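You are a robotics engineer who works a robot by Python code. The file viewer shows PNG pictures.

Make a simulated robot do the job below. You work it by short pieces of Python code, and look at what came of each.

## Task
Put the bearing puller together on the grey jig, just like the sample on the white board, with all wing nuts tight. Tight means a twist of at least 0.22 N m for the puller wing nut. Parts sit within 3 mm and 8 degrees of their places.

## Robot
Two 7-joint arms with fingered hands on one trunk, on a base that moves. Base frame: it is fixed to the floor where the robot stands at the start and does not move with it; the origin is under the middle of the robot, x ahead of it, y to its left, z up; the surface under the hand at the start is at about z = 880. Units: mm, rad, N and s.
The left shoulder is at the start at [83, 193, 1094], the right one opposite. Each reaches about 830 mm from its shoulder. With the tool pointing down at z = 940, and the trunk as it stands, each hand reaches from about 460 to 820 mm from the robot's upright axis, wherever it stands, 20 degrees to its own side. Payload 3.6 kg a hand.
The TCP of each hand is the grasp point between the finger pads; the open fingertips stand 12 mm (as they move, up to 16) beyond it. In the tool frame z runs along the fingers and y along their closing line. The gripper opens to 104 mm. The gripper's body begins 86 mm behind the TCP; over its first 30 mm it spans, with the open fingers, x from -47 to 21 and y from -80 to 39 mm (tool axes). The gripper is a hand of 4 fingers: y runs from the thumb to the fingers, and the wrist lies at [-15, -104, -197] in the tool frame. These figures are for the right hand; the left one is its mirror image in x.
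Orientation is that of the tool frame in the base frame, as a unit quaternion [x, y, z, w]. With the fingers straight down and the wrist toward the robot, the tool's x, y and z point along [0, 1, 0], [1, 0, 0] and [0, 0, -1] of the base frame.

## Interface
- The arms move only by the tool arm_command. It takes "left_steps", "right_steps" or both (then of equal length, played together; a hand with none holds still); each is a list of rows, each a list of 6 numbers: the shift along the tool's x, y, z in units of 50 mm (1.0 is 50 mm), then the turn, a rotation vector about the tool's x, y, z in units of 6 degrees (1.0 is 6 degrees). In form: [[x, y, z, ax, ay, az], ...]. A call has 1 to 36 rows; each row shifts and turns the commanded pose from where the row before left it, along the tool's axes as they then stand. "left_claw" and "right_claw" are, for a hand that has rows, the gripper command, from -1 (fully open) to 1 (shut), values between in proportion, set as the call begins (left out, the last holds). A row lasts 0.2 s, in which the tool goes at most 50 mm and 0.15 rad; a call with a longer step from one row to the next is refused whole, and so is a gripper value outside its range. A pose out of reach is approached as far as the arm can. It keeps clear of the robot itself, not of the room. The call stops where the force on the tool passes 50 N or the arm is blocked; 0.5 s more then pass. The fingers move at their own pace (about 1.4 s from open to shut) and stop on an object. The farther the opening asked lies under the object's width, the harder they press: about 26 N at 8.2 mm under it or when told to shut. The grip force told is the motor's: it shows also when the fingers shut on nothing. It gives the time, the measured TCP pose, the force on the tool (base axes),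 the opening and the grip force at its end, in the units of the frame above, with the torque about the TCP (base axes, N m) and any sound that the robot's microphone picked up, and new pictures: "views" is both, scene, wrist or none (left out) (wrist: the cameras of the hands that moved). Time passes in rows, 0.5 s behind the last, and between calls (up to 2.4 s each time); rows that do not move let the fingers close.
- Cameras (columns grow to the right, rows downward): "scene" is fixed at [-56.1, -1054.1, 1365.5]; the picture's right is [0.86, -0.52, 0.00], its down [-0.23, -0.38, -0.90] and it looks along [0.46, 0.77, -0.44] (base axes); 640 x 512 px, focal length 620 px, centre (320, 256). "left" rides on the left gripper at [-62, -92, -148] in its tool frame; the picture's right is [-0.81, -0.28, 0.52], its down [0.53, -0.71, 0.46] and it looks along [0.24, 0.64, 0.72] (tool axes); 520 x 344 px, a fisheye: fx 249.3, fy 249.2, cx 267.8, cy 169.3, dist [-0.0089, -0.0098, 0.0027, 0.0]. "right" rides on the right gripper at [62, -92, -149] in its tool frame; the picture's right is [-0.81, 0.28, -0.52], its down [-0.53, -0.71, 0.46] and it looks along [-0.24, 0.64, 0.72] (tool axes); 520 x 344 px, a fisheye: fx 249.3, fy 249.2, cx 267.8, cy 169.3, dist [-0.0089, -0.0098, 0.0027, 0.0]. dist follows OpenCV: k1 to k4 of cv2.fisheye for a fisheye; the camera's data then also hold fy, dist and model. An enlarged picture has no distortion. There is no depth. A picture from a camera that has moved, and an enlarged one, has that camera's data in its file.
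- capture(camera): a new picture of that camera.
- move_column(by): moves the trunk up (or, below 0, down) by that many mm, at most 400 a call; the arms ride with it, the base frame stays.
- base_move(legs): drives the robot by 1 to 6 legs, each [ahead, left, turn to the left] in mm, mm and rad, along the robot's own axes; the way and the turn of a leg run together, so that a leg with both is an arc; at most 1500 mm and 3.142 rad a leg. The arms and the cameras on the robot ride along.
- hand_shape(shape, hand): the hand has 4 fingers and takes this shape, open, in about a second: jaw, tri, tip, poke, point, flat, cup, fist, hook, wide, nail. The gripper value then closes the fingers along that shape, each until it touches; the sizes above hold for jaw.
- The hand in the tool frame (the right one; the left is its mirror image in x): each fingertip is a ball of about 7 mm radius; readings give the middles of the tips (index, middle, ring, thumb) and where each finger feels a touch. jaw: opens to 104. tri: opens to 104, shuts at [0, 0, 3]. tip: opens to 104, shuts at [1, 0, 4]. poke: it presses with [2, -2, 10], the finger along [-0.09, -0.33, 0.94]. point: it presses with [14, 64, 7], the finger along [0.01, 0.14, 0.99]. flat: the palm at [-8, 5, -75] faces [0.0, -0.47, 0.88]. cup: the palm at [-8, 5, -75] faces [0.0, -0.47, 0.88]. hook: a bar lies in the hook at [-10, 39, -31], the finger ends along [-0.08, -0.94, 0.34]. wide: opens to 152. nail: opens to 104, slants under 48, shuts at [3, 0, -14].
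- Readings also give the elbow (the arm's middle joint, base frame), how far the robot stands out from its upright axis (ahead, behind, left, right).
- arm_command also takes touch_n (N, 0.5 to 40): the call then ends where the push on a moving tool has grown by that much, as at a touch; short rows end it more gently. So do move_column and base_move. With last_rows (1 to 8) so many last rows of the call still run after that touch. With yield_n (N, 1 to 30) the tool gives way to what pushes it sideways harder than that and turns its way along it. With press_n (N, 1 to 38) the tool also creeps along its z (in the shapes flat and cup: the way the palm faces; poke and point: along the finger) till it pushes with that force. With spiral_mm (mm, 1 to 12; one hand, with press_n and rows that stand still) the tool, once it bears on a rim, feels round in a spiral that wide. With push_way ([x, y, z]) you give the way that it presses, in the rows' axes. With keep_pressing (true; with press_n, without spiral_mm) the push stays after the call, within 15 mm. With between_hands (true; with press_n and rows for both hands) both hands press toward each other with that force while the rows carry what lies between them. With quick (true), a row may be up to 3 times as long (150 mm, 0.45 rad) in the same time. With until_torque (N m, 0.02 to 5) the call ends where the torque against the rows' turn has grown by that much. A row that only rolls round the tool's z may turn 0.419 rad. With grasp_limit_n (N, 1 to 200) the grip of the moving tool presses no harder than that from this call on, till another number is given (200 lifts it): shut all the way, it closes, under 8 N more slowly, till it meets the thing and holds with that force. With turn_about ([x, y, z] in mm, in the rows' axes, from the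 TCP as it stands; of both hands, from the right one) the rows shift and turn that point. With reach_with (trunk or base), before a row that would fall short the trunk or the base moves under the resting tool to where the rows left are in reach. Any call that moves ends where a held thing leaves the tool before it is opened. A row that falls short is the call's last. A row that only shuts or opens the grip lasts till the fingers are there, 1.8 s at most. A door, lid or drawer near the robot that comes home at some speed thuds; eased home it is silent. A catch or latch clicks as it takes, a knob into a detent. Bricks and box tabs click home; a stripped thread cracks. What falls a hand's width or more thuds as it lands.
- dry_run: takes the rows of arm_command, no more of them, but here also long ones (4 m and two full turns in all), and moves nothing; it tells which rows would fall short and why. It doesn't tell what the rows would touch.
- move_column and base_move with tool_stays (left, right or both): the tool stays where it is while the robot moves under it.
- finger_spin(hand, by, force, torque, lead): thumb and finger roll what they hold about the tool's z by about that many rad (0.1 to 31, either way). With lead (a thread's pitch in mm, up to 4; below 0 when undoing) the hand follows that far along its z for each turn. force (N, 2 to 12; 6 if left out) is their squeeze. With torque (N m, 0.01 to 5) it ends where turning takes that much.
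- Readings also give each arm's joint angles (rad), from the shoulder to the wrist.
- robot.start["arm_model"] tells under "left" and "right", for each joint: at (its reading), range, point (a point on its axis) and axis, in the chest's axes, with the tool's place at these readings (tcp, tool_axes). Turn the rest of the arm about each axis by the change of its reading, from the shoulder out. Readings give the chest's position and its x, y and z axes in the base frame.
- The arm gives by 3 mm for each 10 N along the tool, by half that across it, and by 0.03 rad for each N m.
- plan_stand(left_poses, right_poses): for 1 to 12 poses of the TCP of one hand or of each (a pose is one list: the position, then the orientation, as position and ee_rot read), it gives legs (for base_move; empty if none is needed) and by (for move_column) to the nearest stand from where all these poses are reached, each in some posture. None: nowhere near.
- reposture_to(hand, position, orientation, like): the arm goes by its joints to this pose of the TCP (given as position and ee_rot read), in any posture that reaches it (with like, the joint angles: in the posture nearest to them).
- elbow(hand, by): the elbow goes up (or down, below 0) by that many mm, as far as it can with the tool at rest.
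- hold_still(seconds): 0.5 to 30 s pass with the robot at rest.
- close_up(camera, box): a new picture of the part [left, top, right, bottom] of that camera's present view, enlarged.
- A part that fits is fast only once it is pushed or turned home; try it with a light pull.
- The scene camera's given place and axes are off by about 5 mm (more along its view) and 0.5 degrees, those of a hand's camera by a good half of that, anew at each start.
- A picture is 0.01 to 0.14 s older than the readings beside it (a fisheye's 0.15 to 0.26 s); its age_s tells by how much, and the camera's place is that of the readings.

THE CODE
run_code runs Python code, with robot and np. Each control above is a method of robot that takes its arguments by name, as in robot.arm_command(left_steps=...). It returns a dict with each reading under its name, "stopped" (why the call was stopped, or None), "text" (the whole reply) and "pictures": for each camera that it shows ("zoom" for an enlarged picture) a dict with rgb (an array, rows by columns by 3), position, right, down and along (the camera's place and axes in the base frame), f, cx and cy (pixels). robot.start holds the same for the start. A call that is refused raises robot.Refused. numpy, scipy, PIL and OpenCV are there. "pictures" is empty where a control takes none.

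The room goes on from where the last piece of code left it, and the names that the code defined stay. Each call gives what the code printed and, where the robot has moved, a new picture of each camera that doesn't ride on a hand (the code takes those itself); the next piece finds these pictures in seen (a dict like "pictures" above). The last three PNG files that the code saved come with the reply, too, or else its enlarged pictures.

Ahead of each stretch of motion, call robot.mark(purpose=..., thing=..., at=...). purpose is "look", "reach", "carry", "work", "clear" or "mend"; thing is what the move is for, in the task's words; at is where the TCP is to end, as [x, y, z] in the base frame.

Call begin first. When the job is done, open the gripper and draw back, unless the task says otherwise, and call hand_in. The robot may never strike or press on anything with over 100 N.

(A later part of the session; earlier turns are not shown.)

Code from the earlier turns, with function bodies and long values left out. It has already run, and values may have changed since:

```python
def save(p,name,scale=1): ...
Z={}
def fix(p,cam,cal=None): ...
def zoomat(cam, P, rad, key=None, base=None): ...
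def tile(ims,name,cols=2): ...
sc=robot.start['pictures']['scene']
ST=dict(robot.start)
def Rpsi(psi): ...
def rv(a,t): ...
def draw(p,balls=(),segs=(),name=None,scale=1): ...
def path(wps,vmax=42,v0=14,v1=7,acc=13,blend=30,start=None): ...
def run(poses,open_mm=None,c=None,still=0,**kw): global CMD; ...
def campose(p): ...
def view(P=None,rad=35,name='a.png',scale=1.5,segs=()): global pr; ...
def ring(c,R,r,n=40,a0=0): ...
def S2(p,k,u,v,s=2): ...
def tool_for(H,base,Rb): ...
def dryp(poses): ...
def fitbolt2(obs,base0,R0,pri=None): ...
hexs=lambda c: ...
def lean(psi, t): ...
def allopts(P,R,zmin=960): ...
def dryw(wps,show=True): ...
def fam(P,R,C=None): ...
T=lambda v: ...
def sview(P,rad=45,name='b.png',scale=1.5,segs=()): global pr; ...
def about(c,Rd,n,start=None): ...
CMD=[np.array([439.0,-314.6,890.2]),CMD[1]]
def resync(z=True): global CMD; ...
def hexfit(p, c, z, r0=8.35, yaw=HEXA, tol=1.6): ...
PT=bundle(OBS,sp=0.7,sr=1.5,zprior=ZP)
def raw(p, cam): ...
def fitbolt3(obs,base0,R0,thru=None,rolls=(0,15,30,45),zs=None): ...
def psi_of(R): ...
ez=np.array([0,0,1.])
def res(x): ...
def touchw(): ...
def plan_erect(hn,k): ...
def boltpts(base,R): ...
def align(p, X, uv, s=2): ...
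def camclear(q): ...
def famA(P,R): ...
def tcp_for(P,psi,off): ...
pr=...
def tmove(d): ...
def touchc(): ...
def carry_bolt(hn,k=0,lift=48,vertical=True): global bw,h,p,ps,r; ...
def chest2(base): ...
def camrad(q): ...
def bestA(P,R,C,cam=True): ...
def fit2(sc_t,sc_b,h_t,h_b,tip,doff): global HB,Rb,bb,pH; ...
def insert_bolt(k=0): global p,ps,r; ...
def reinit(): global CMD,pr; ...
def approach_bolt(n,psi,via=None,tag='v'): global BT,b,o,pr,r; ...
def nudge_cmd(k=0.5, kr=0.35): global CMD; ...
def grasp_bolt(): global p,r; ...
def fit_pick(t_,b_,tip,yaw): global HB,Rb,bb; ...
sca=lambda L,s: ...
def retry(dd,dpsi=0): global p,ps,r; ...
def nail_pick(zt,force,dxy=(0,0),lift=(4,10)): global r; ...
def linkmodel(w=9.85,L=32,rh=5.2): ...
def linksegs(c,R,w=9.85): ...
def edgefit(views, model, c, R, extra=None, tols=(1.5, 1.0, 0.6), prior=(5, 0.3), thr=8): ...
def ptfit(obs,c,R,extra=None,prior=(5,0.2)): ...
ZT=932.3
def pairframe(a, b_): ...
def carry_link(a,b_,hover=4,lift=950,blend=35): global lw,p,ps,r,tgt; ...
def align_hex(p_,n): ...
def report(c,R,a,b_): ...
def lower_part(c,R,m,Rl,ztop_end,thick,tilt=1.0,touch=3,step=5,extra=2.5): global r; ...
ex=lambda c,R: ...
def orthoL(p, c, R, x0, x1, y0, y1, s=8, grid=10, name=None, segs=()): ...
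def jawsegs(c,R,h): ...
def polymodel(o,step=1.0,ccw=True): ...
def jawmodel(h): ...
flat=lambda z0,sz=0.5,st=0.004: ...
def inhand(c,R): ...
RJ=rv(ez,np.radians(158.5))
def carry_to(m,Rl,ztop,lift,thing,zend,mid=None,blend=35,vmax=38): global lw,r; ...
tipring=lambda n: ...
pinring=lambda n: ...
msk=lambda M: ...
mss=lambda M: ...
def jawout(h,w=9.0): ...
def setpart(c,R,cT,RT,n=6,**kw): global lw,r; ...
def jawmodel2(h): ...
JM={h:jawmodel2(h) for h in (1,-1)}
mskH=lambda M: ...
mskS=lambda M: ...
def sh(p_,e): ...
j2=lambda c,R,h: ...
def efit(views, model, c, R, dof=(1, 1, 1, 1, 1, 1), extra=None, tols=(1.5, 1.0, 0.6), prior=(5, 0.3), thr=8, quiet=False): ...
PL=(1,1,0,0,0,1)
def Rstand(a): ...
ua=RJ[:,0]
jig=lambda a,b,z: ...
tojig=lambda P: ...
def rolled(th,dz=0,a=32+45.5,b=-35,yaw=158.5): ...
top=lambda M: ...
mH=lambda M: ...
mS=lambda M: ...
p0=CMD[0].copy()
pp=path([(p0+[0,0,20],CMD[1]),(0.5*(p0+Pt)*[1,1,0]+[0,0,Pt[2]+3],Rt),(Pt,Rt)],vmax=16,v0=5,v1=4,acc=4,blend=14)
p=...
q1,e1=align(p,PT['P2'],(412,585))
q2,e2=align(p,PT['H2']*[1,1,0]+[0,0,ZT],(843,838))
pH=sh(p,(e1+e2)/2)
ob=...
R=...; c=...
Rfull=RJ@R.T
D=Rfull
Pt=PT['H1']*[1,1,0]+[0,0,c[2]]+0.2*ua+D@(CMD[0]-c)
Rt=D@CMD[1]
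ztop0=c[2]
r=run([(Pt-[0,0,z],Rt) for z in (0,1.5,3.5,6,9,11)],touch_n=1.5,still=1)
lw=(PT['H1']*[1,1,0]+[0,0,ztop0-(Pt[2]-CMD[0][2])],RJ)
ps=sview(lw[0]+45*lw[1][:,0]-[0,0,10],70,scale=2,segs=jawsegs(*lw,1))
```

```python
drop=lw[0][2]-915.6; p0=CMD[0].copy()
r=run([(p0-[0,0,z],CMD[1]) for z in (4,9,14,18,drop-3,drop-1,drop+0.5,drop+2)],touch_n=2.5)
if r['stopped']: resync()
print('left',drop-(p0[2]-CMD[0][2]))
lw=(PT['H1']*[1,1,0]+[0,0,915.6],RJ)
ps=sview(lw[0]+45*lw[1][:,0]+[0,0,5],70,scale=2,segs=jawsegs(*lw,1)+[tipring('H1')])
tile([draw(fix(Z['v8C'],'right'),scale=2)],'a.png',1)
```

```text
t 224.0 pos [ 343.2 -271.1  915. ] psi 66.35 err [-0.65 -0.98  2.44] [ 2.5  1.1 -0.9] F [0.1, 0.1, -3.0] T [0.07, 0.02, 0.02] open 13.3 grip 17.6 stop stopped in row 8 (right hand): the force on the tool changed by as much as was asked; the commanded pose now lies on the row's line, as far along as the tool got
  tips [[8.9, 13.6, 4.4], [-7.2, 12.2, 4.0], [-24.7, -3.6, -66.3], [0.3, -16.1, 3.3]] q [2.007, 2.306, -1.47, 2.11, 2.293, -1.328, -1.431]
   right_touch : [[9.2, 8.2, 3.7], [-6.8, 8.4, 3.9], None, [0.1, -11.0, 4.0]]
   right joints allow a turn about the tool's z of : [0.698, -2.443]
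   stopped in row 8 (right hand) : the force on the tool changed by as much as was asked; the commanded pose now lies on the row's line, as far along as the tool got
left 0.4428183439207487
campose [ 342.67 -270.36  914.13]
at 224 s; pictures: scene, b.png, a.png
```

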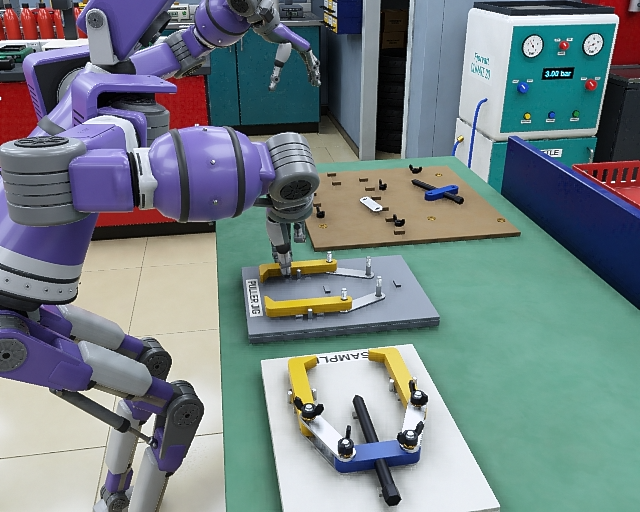

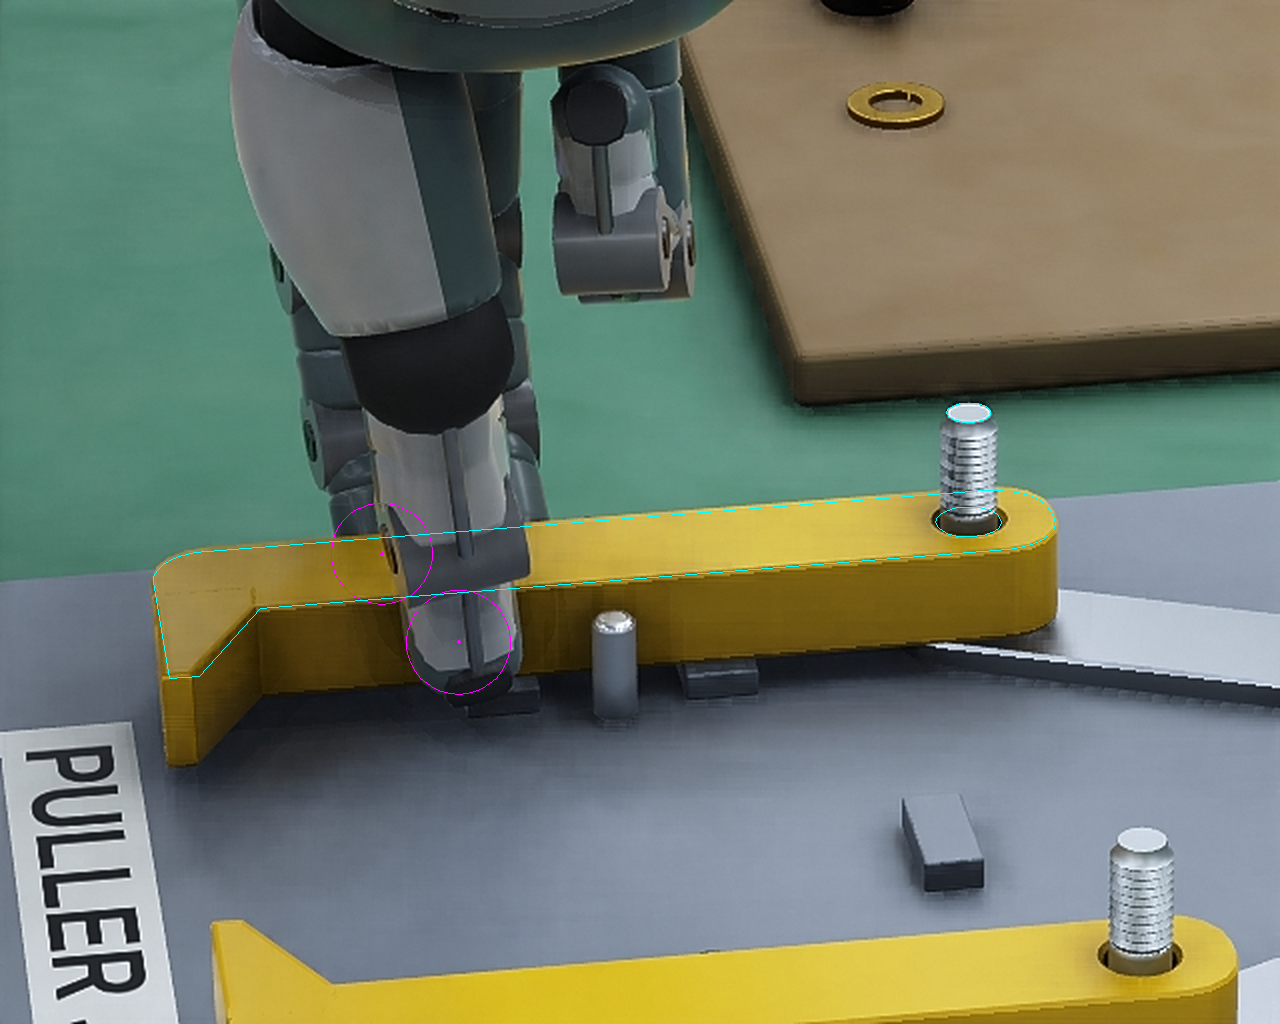

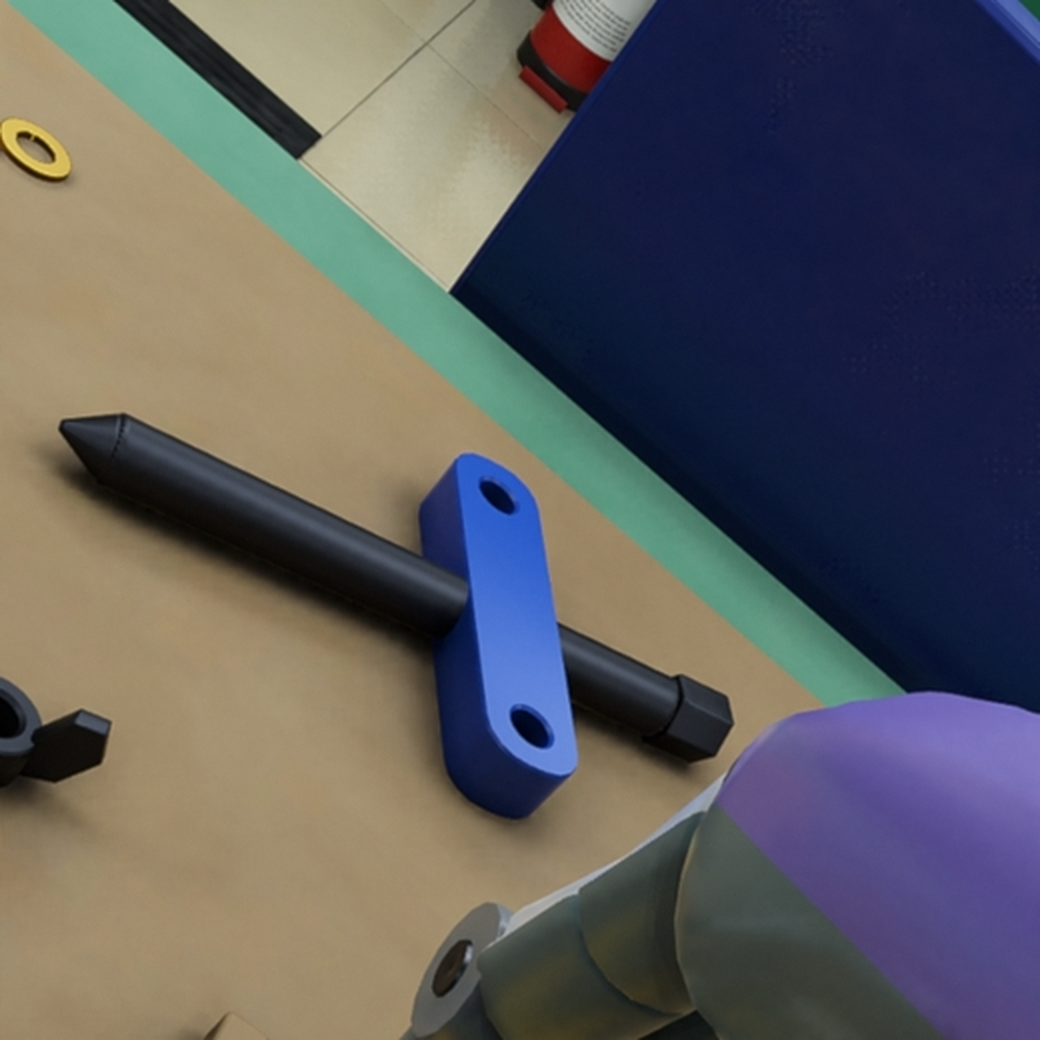

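```python
cC=(PT['C1']+PT['C2'])/2; v=PT['C2']-PT['C1']; yC=np.degrees(np.arctan2(v[1],v[0])); RC=rv(ez,np.radians(yC)); print(cC,yC,np.linalg.norm(v))
def barout(L=44,w=10.5,rc=8):
    a=lambda c,a0,a1:[(c[0]+rc*np.cos(t),c[1]+rc*np.sin(t),0) for t in np.radians(np.linspace(a0,a1,8))]
    o=a((L-rc,w-rc),0,90)+a((rc-L,w-rc),90,180)+a((rc-L,rc-w),180,270)+a((L-rc,rc-w),270,360); return np.array(o+o[:1])
barsegs=lambda c,R:[c+barout()@R.T,ring(c+33*R[:,0],R,4.6),ring(c-33*R[:,0],R,4.6)]
up=CMD[0]+[0,0,38]
pp=path([(up,CMD[1]),((560,-220,975),35.),((cC[0]-15,cC[1]-4,955),yC),((cC[0],cC[1],932),yC)],v0=7,v1=8)
if dryp(pp+[(np.array([cC[0],cC[1],903]),Rpsi(yC))]):
    robot.mark(purpose='clear',thing='jaw',at=up.tolist())
    r=run([],open_mm=28,still=1)
    r=run(pp[:3]); 
    robot.mark(purpose='reach',thing='crossbar',at=[float(cC[0]),float(cC[1]),903.5])
    r=run(pp[3:],c=-1,still=1); print('camrad',camrad(ST['right_joint angles']))
    p=view(P=cC,rad=70,scale=2,segs=barsegs(cC,RC)); save(pr,'c.png',2)
    ps=sview(np.array([370,-350,915.]),105,scale=1.5)
```

```text
[ 799.46 -117.87  904.83] 3.565134619685965 66.09059226559482
dry: 17 every row is in reach
t 225.5 pos [ 343.1 -270.7  914.8] psi 66.35 err [-0.75 -0.58 -0.2 ] [ 0.6  1.5 -0.9] F [0.2, 0.6, -0.6] T [0.01, 0.03, 0.0] open 28.0 grip 0.1 stop None
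  tips [[8.7, 20.7, 4.2], [-8.2, 21.2, 4.3], [-24.5, -7.2, -56.1], [0.8, -22.6, 2.8]] q [2.007, 2.307, -1.471, 2.112, 2.293, -1.326, -1.431]
   left_mean force : [-0.07, -0.04, -0.06]
   right_mean force : [-0.03, 0.32, -0.42]
   right joints allow a turn about the tool's z of : [0.698, -2.443]
t 226.5 pos [ 363.9 -265.3  956.6] psi 63.42 err [-0.37  0.08  1.52] [ 3.7  5.2 -0.1] F [0.5, -0.3, 0.4] T [-0.02, 0.02, -0.01] open 28.0 grip 0.1 stop None
  tips [[8.7, 20.7, 4.2], [-8.2, 21.2, 4.3], [-24.5, -7.2, -56.1], [0.8, -22.6, 2.8]] q [1.969, 2.258, -1.307, 2.098, 2.342, -1.356, -1.279]
   right joints allow a turn about the tool's z of : [1.047, -2.443]
t 229.5 pos [ 797.9 -118.9  929.5] psi 3.40 err [-1.56 -1.03 -2.5 ] [-1.6  7.  -2.8] F [-0.4, 0.5, -0.2] T [0.02, 0.02, -0.02] open 95.0 grip 0.2 stop None
  tips [[9.0, 58.6, 3.6], [-7.7, 59.0, 2.4], [-24.5, -7.2, -56.1], [-0.5, -60.5, 0.8]] q [1.901, 0.817, -1.044, 1.339, 1.063, -1.274, 0.414]
   right joints allow a turn about the tool's z of : [1.745, -1.047]
camrad 87.91724630889317
campose [ 796.69 -119.29  929.28]
at 231 s; pictures: scene, a.png, c.png, b.png
```

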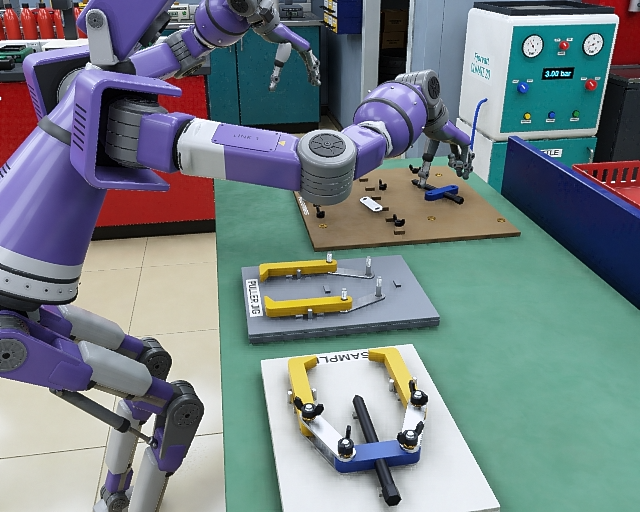

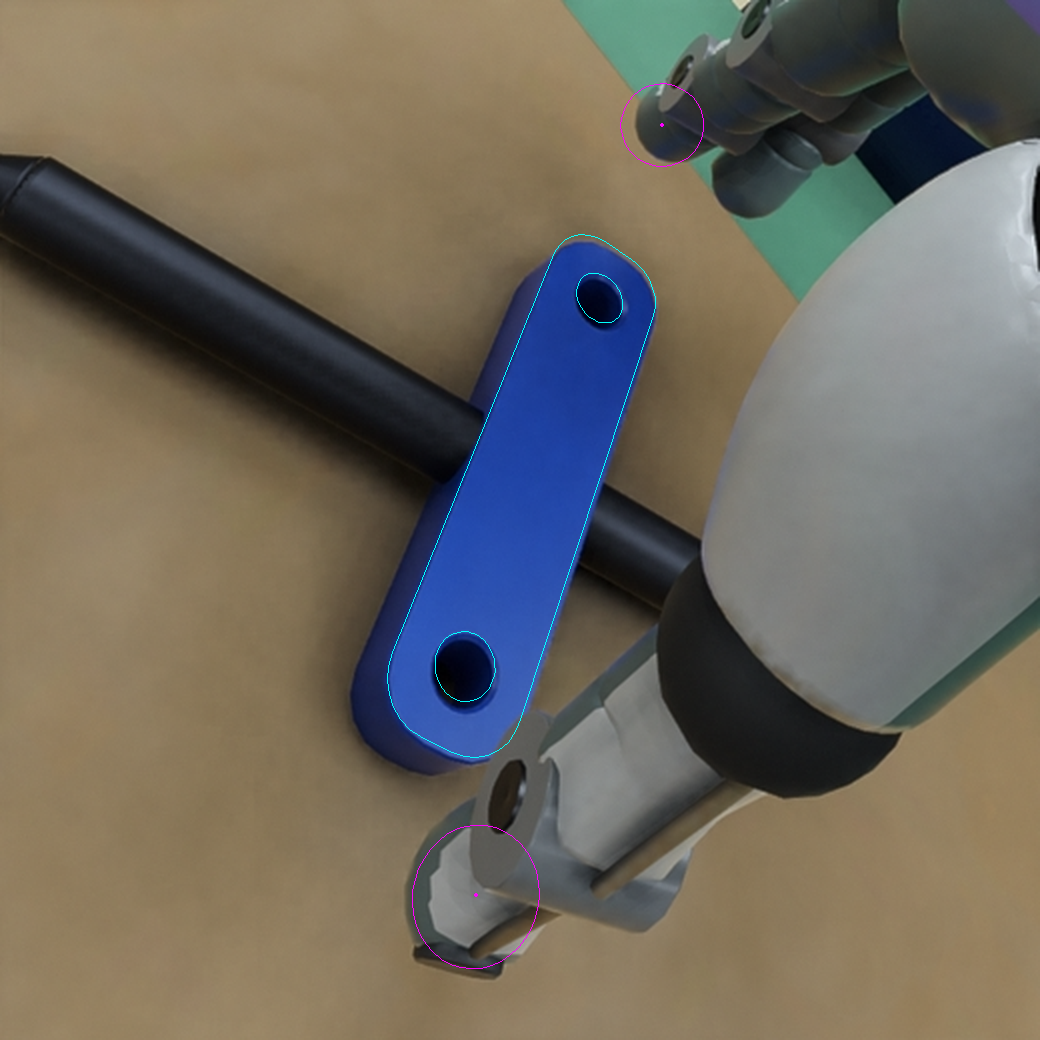

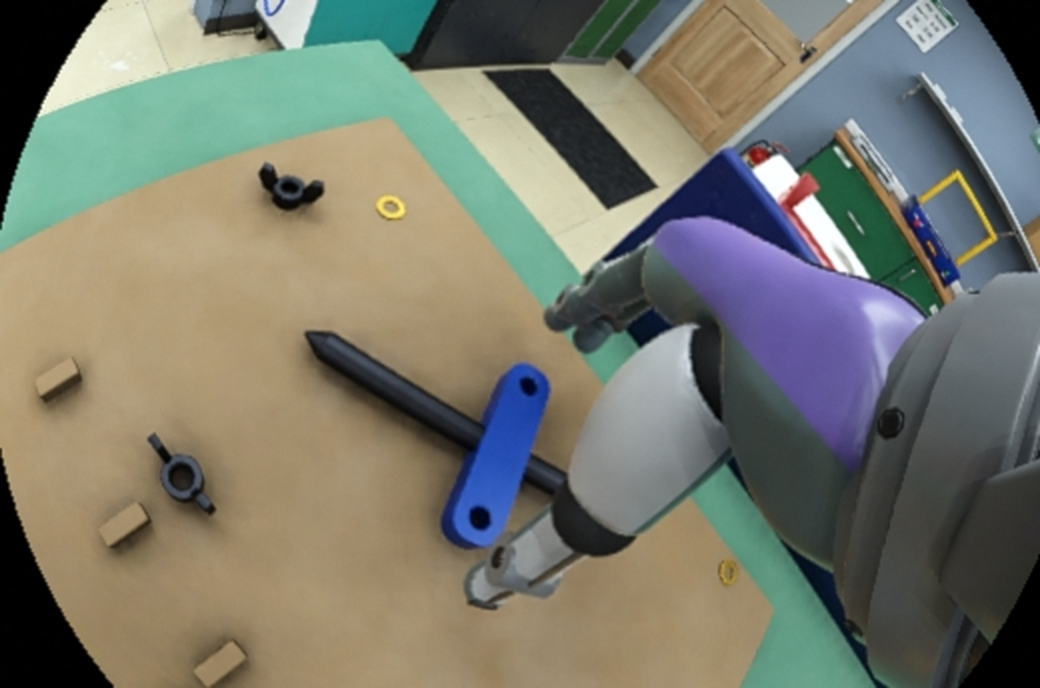

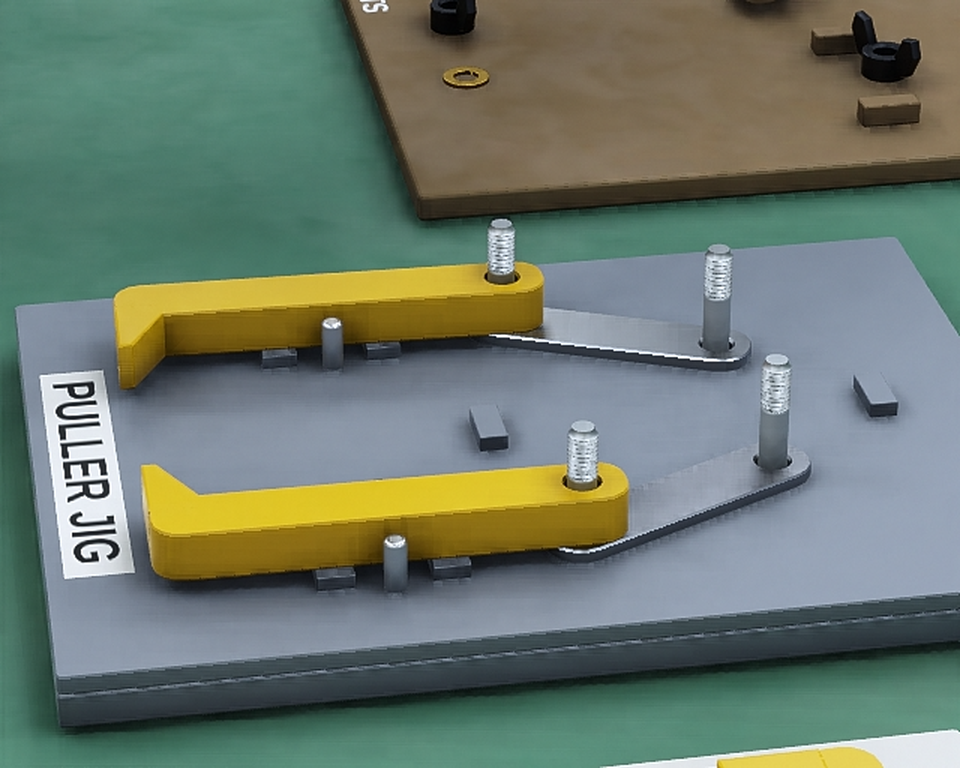

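```python
for n,q,rad in (('N3',(718,-20.6,900),24),('N4',(849.5,30.4,900),24),('W4',PT['W4'],14)):
    zoomat('right',np.array(q,float),rad,key='vA'+n,base=pr)
def barout(L=44,w=11,rc=9.5):
    a=lambda c,a0,a1:[(c[0]+rc*np.cos(t),c[1]+rc*np.sin(t),0) for t in np.radians(np.linspace(a0,a1,8))]
    o=a((L-rc,w-rc),0,90)+a((rc-L,w-rc),90,180)+a((rc-L,rc-w),180,270)+a((L-rc,rc-w),270,360); return np.array(o+o[:1])
def barmodel():
    MP,MN=polymodel(barout()); th=np.radians(np.arange(0,360,10)); N=np.stack([np.cos(th),np.sin(th),0*th],1)
    return np.vstack([MP,4.6*N+[33,0,0],4.6*N-[33,0,0]]),np.vstack([MN,N,N])
BM=barmodel()
c,R=efit([(p,lambda M:M[:,0]>-99)],BM,cC,RC,dof=PL,tols=(2,1.2,.6),thr=5); H=inhand(c,R)
i1=orthoL(p,c,R,-52,52,-18,18,s=11,grid=5,segs=barsegs(c,R))
i2=tile([draw(fix(Z[k],'right')) for k in ('vAN3','v8N1','v9N2','vAN4')],'b.png',2); i1.save('a.png')
```

```text
fit [ 798.49 -118.14  904.83] yaw 3.67 pitch 0.0 roll 0.0 med 0.19 [255]
in hand [ 1.08  1.99 24.44] [  -2.28    5.22 1567.53]
at 233 s; pictures: b.png, a.png
```

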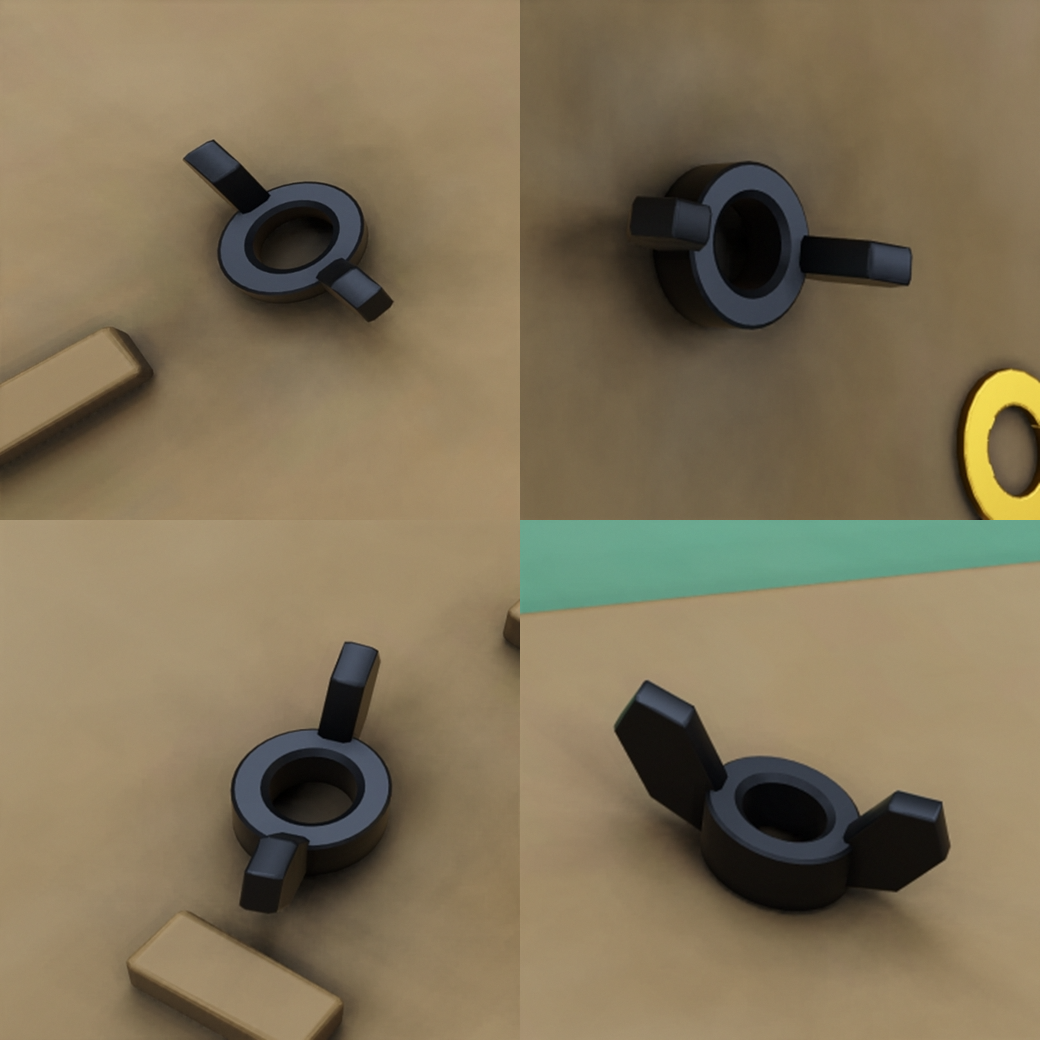

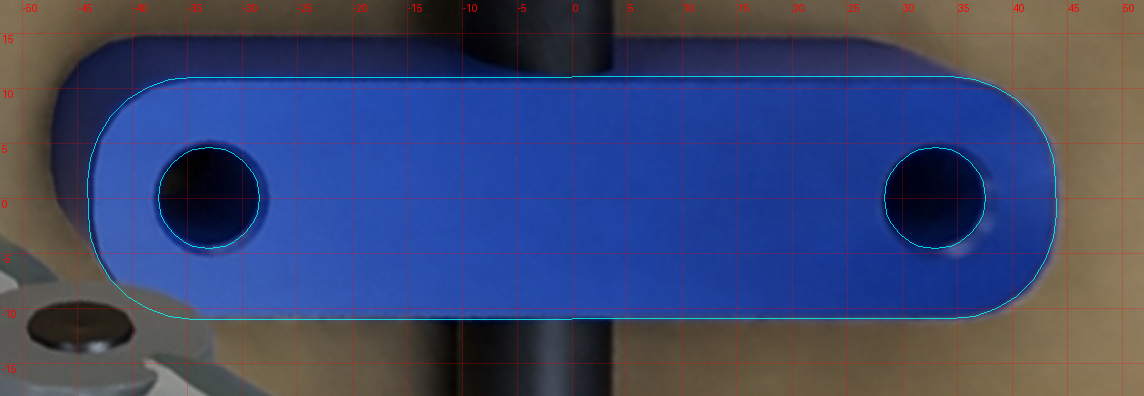

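```python
nudge_cmd(1,0.4)
Gt=tmove((H[0][0]-0.2,H[0][1]+1.5,0)); Rg=Rpsi(3.6)
pp=[(np.array([Gt[0],Gt[1],z]),Rg) for z in (924,917,911,907,904.5,903,901.5,900)]
r=run(pp,touch_n=2)
if r['stopped']: resync()
r=run([],c=1,still=1,grasp_limit_n=18)
p=view(P=CMD[0],rad=62,scale=2)
c,R=efit([(p,lambda M:M[:,0]>-36)],BM,c,R,dof=PL,tols=(3,2,1.2,.6),thr=5); HL=inhand(c,R); print(campose(pr)[0])
draw(p,(),barsegs(c,R),name='a.png',scale=2)
```

```text
t 237.7 pos [ 801.8 -117.7  900.4] psi 3.56 err [1.08 0.3  0.4 ] [-2.8 -0.1 -0.6] F [-0.4, 0.2, 1.6] T [0.0, -0.06, 0.01] open 95.3 grip 0.0 stop None
  tips [[9.0, 58.6, 3.6], [-7.7, 59.0, 2.4], [-24.5, -7.2, -56.1], [-0.5, -60.5, 0.8]] q [1.862, 0.82, -1.082, 1.332, 1.051, -1.197, 0.431]
   right_touch : [None, [-11.8, 61.0, 11.2], None, None]
   right joints allow a turn about the tool's z of : [1.745, -1.047]
t 238.8 pos [ 802.1 -117.6  900.8] psi 3.56 err [1.38 0.4  0.8 ] [-2.7 -2.9 -0.6] F [1.7, -0.3, 3.3] T [-0.01, -0.15, 0.02] open 82.3 grip 0.2 stop None
  tips [[8.7, 50.1, 3.8], [-8.5, 48.8, 4.8], [-24.5, -7.2, -56.1], [-0.5, -51.3, 2.2]] q [1.862, 0.82, -1.082, 1.333, 1.049, -1.196, 0.431]
   left_mean force : [0.21, -0.12, 0.13]
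   right_mean force : [0.38, -0.14, 2.09]
   right_touch : [None, [-10.3, 49.1, 10.2], None, [-0.1, -42.4, 2.0]]
   right joints allow a turn about the tool's z of : [1.745, -1.047]
fit [ 803.25 -116.91  904.83] yaw 4.22 pitch 0.0 roll 0.0 med 0.11 [204]
in hand [-0.09  0.97 -2.92] [   3.66   -1.99 1558.94]
[ 802.29 -116.88  901.9 ]
at 239 s; pictures: scene, a.png
```

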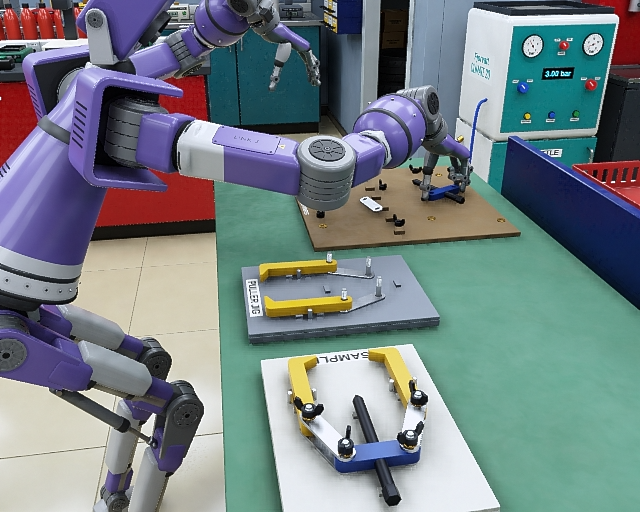

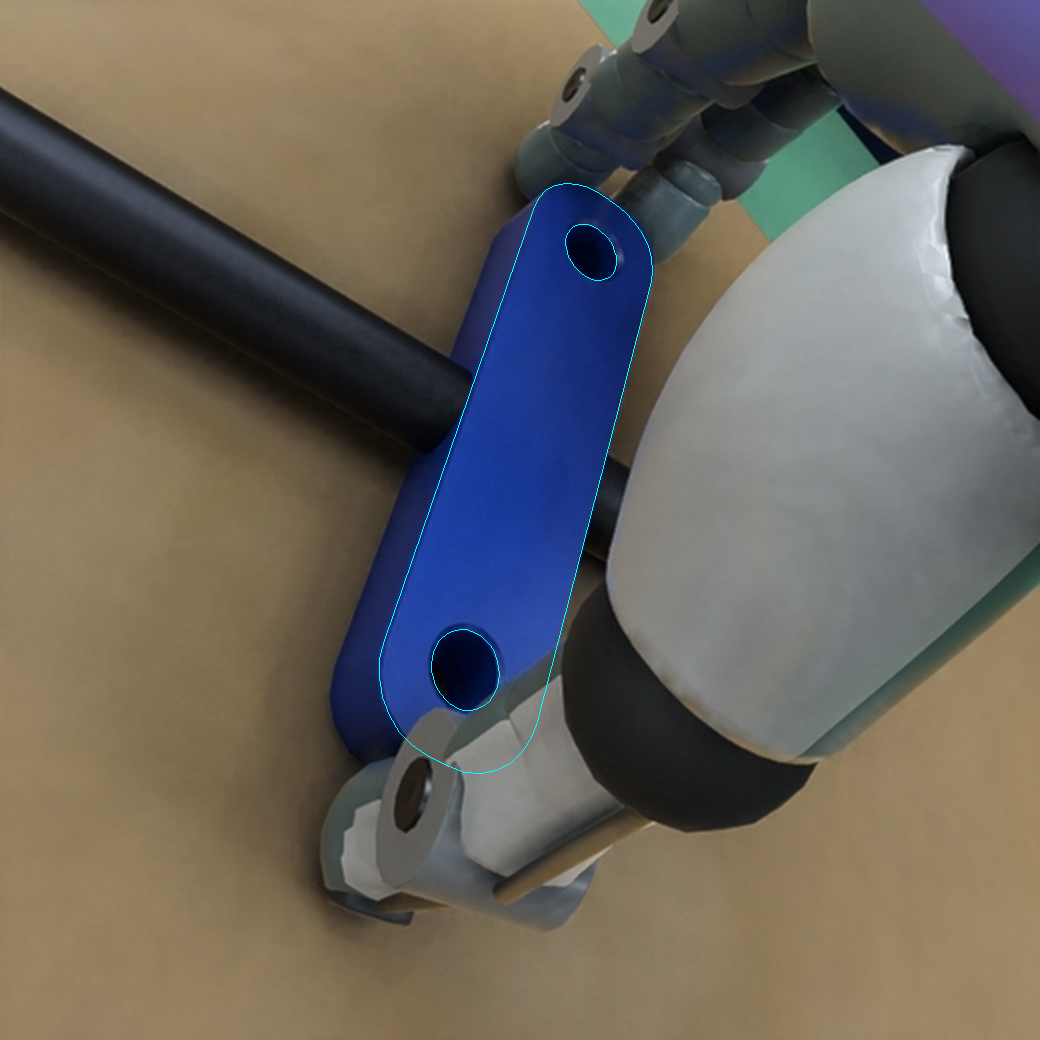

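```python
r=run([(CMD[0]+[0,0,1.0],CMD[1])],still=2,c=1,grasp_limit_n=18)
p=view(P=CMD[0],rad=62,scale=2)
c,R=efit([(p,lambda M:M[:,0]>-36)],BM,c,R,dof=PL,tols=(3,2,1.2,.6),thr=5); HL=inhand(c,R); print(campose(pr)[0])
draw(p,(),barsegs(c,R),name='a.png',scale=2)
```

```text
t 239.8 pos [ 802.1 -117.6  900.9] psi 3.56 err [ 1.38  0.4  -0.1 ] [-2.8 -0.1 -0.6] F [0.1, -0.2, 1.0] T [0.02, -0.07, 0.07] open 80.5 grip 18.2 stop None
  tips [[9.6, 48.8, 3.8], [-9.5, 46.8, 4.4], [-24.7, -6.2, -62.9], [0.4, -46.6, 3.1]] q [1.864, 0.819, -1.082, 1.33, 1.051, -1.197, 0.428]
   left_mean force : [-0.09, 0.0, 0.02]
   right_mean force : [-0.01, 0.02, 1.22]
   right_touch : [[6.5, 44.0, 4.3], [-7.1, 44.7, 4.8], None, [-0.1, -42.7, 1.9]]
   right joints allow a turn about the tool's z of : [1.745, -1.047]
fit [ 803.15 -115.54  904.83] yaw 4.62 pitch 0.0 roll 0.0 med 0.14 [206]
in hand [ 0.48  0.99 -3.42] [   2.05   -0.01 1554.68]
[ 802.2  -116.09  901.4 ]
at 240 s; pictures: scene, a.png
```

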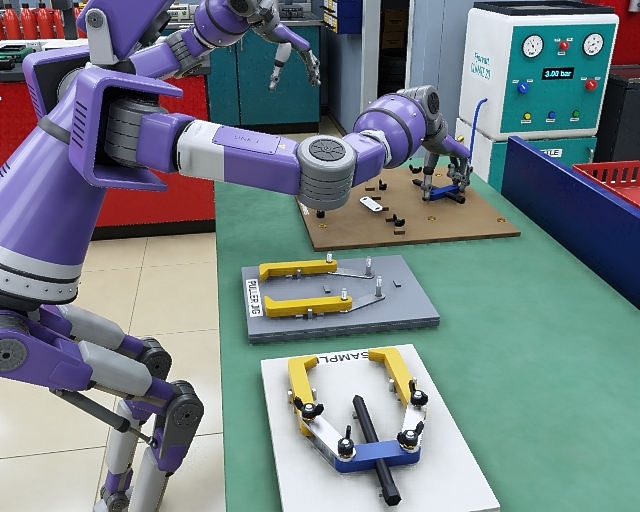

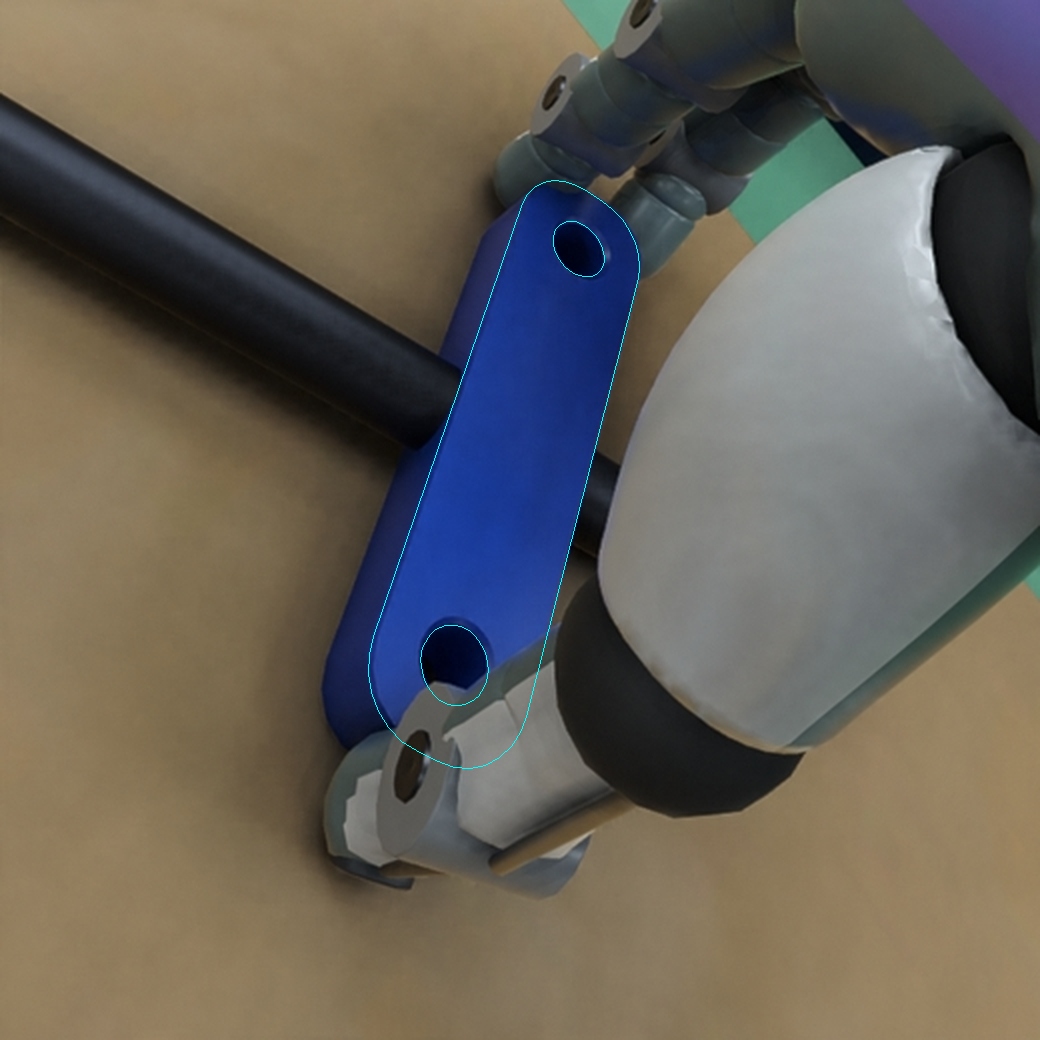

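```python
m,Rl=pairframe('H2','H3'); print(m,np.degrees(np.arctan2(Rl[1,0],Rl[0,0])),np.linalg.norm(PT['H2']-PT['H3']))
Pt,Rt=tool_for(HL,m+[0,0,ZT+14+5],Rl); p0=CMD[0].copy()
pre=[(p0+[0,0,z],CMD[1]) for z in (1.5,4.5,9)]
mid=(np.array([740.,-175,934]),Rpsi(12))
pp=pre+path([(p0+[0,0,28],CMD[1]),mid],vmax=22,v0=7,v1=10,acc=6,blend=15,start=pre[-1])
rest=path([((590,-310,955),45.),(Pt+[0,0,6],Rt),(Pt,Rt)],vmax=32,v0=8,v1=4,acc=7,blend=25,start=mid)
if dryp(pp+rest+[(Pt-[0,0,36],Rt)]):
    robot.mark(purpose='carry',thing='crossbar',at=(Pt-[0,0,36]).tolist())
    r=run(pp,still=1)
    p=view(P=CMD[0],rad=62,scale=2); P_,R_=campose(pr); draw(p,(),barsegs(P_+R_@HL[0],R_@HL[1]),name='a.png',scale=2)
```

```text
[ 440.36 -375.68    0.  ] 68.59543945805653 65.96815732540774
dry: 27 every row is in reach
t 242.3 pos [ 741.3 -174.9  935.9] psi 12.18 err [1.3 0.1 1.9] [2.5 3.1 3.1] F [0.0, 0.4, -2.9] T [-0.05, -0.02, -0.01] open 80.5 grip 18.7 stop None
  tips [[9.3, 48.5, 4.2], [-9.7, 46.2, 4.0], [-24.0, -4.3, -65.2], [0.4, -46.6, 3.1]] q [1.819, 1.072, -0.976, 1.52, 1.267, -1.23, 0.206]
   right_touch : [[6.9, 45.1, 4.2], [-7.0, 43.0, 3.8], None, [-0.2, -42.9, 2.0]]
   right joints allow a turn about the tool's z of : [2.443, -1.222]
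at 242 s; pictures: scene, a.png
```

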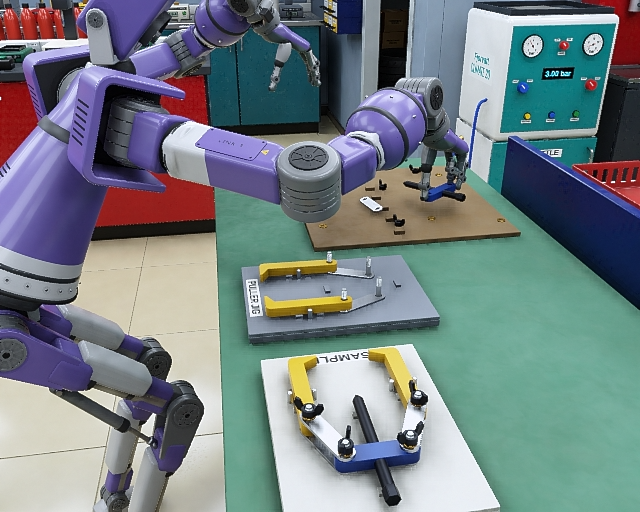

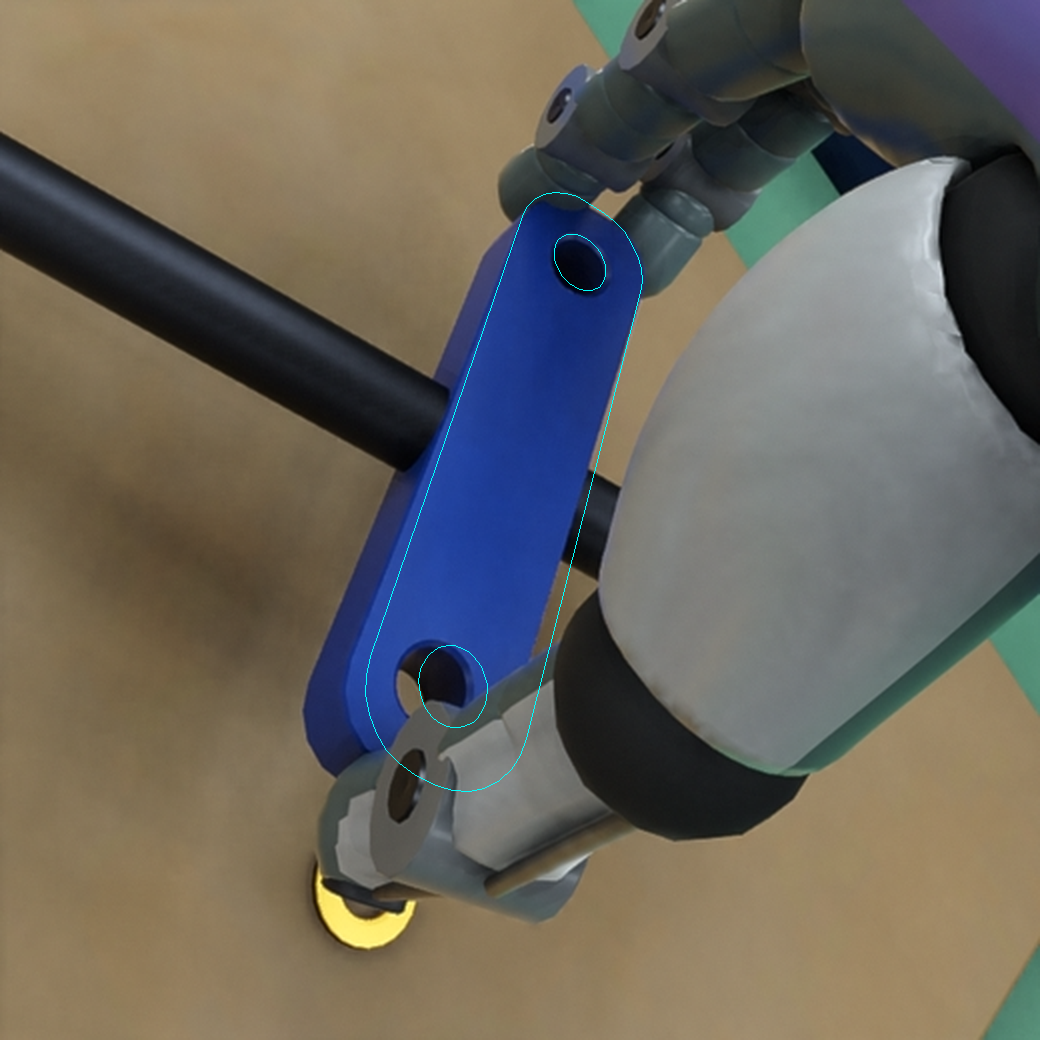

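```python
pa=p; pra=pr
def screwmodel(p_,c,R,xs):
    # silhouette points of the screw (radius 6, axis along local y at z=-7) for this camera
    o=R.T@(p_['position']-c)-[0,0,-7]; v=np.array([o[0],0,o[2]]); d=np.linalg.norm(v); v/=d; w=np.array([v[2],0,-v[0]]); sn=6/d; out=[];nn=[]
    for s_ in (1,-1):
        n=v*sn+s_*w*np.sqrt(1-sn*sn)
        for y in xs: out.append(np.array([0,y,-7])+6*n); nn.append(n)
    return np.array(out),np.array(nn)
def barfit(views,c,R,**kw):
    MP,MN=[BM[0]],[BM[1]]; ids=[np.zeros(len(BM[0]))]
    for i,(p_,mk,xs) in enumerate(views):
        a_,b_=screwmodel(p_,c,R,xs); MP.append(a_); MN.append(b_); ids.append(np.full(len(a_),i+1))
    MP,MN,ids=np.vstack(MP),np.vstack(MN),np.concatenate(ids)
    vs=[(p_,(lambda mk,i:(lambda M:((ids==0)&mk(M))|(ids==i+1)))(mk,i)) for i,(p_,mk,xs) in enumerate(views)]
    return efit(vs,(MP,MN),c,R,thr=5,**kw)
P_,R_=campose(pr); c0,R0=P_+R_@HL[0],R_@HL[1]
ob=[S2(p,(33,0,0),579,265),S2(p,(-33,0,0),435,686)]
c,R=ptfit(ob,c0,R0,prior=(1.5,0.05))
c,R=barfit([(p,lambda M:M[:,0]>-33,np.arange(18,62,1.))],c,R,tols=(2.5,1.5,1,.6),prior=(2,.1)); H1_=inhand(c,R); print((HL[1].T@H1_[1]).round(3))
scr=lambda p_,c,R:[c+q@R.T for q in np.split(screwmodel(p_,c,R,[-48,84])[0],2)]
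p=view(P=CMD[0],rad=62,scale=2); draw(p,(),barsegs(c,R)+scr(p,c,R),name='a.png',scale=2)
ps=sview(CMD[0]+[0,15,0],85,scale=2,segs=barsegs(c,R)+scr(fix(sc,'scene'),c,R))
```

```text
fit [ 738.73 -172.95  937.15] yaw 12.35 pitch 2.6 roll -0.2 med 0.12 [264]
in hand [ 1.06 -0.07 -2.05] [ -41.66   33.32 1565.85]
[[ 1.    0.01 -0.05]
 [-0.01  1.    0.01]
 [ 0.05 -0.01  1.  ]]
campose [ 739.02 -173.96  935.09]
at 242 s; pictures: a.png, b.png
```

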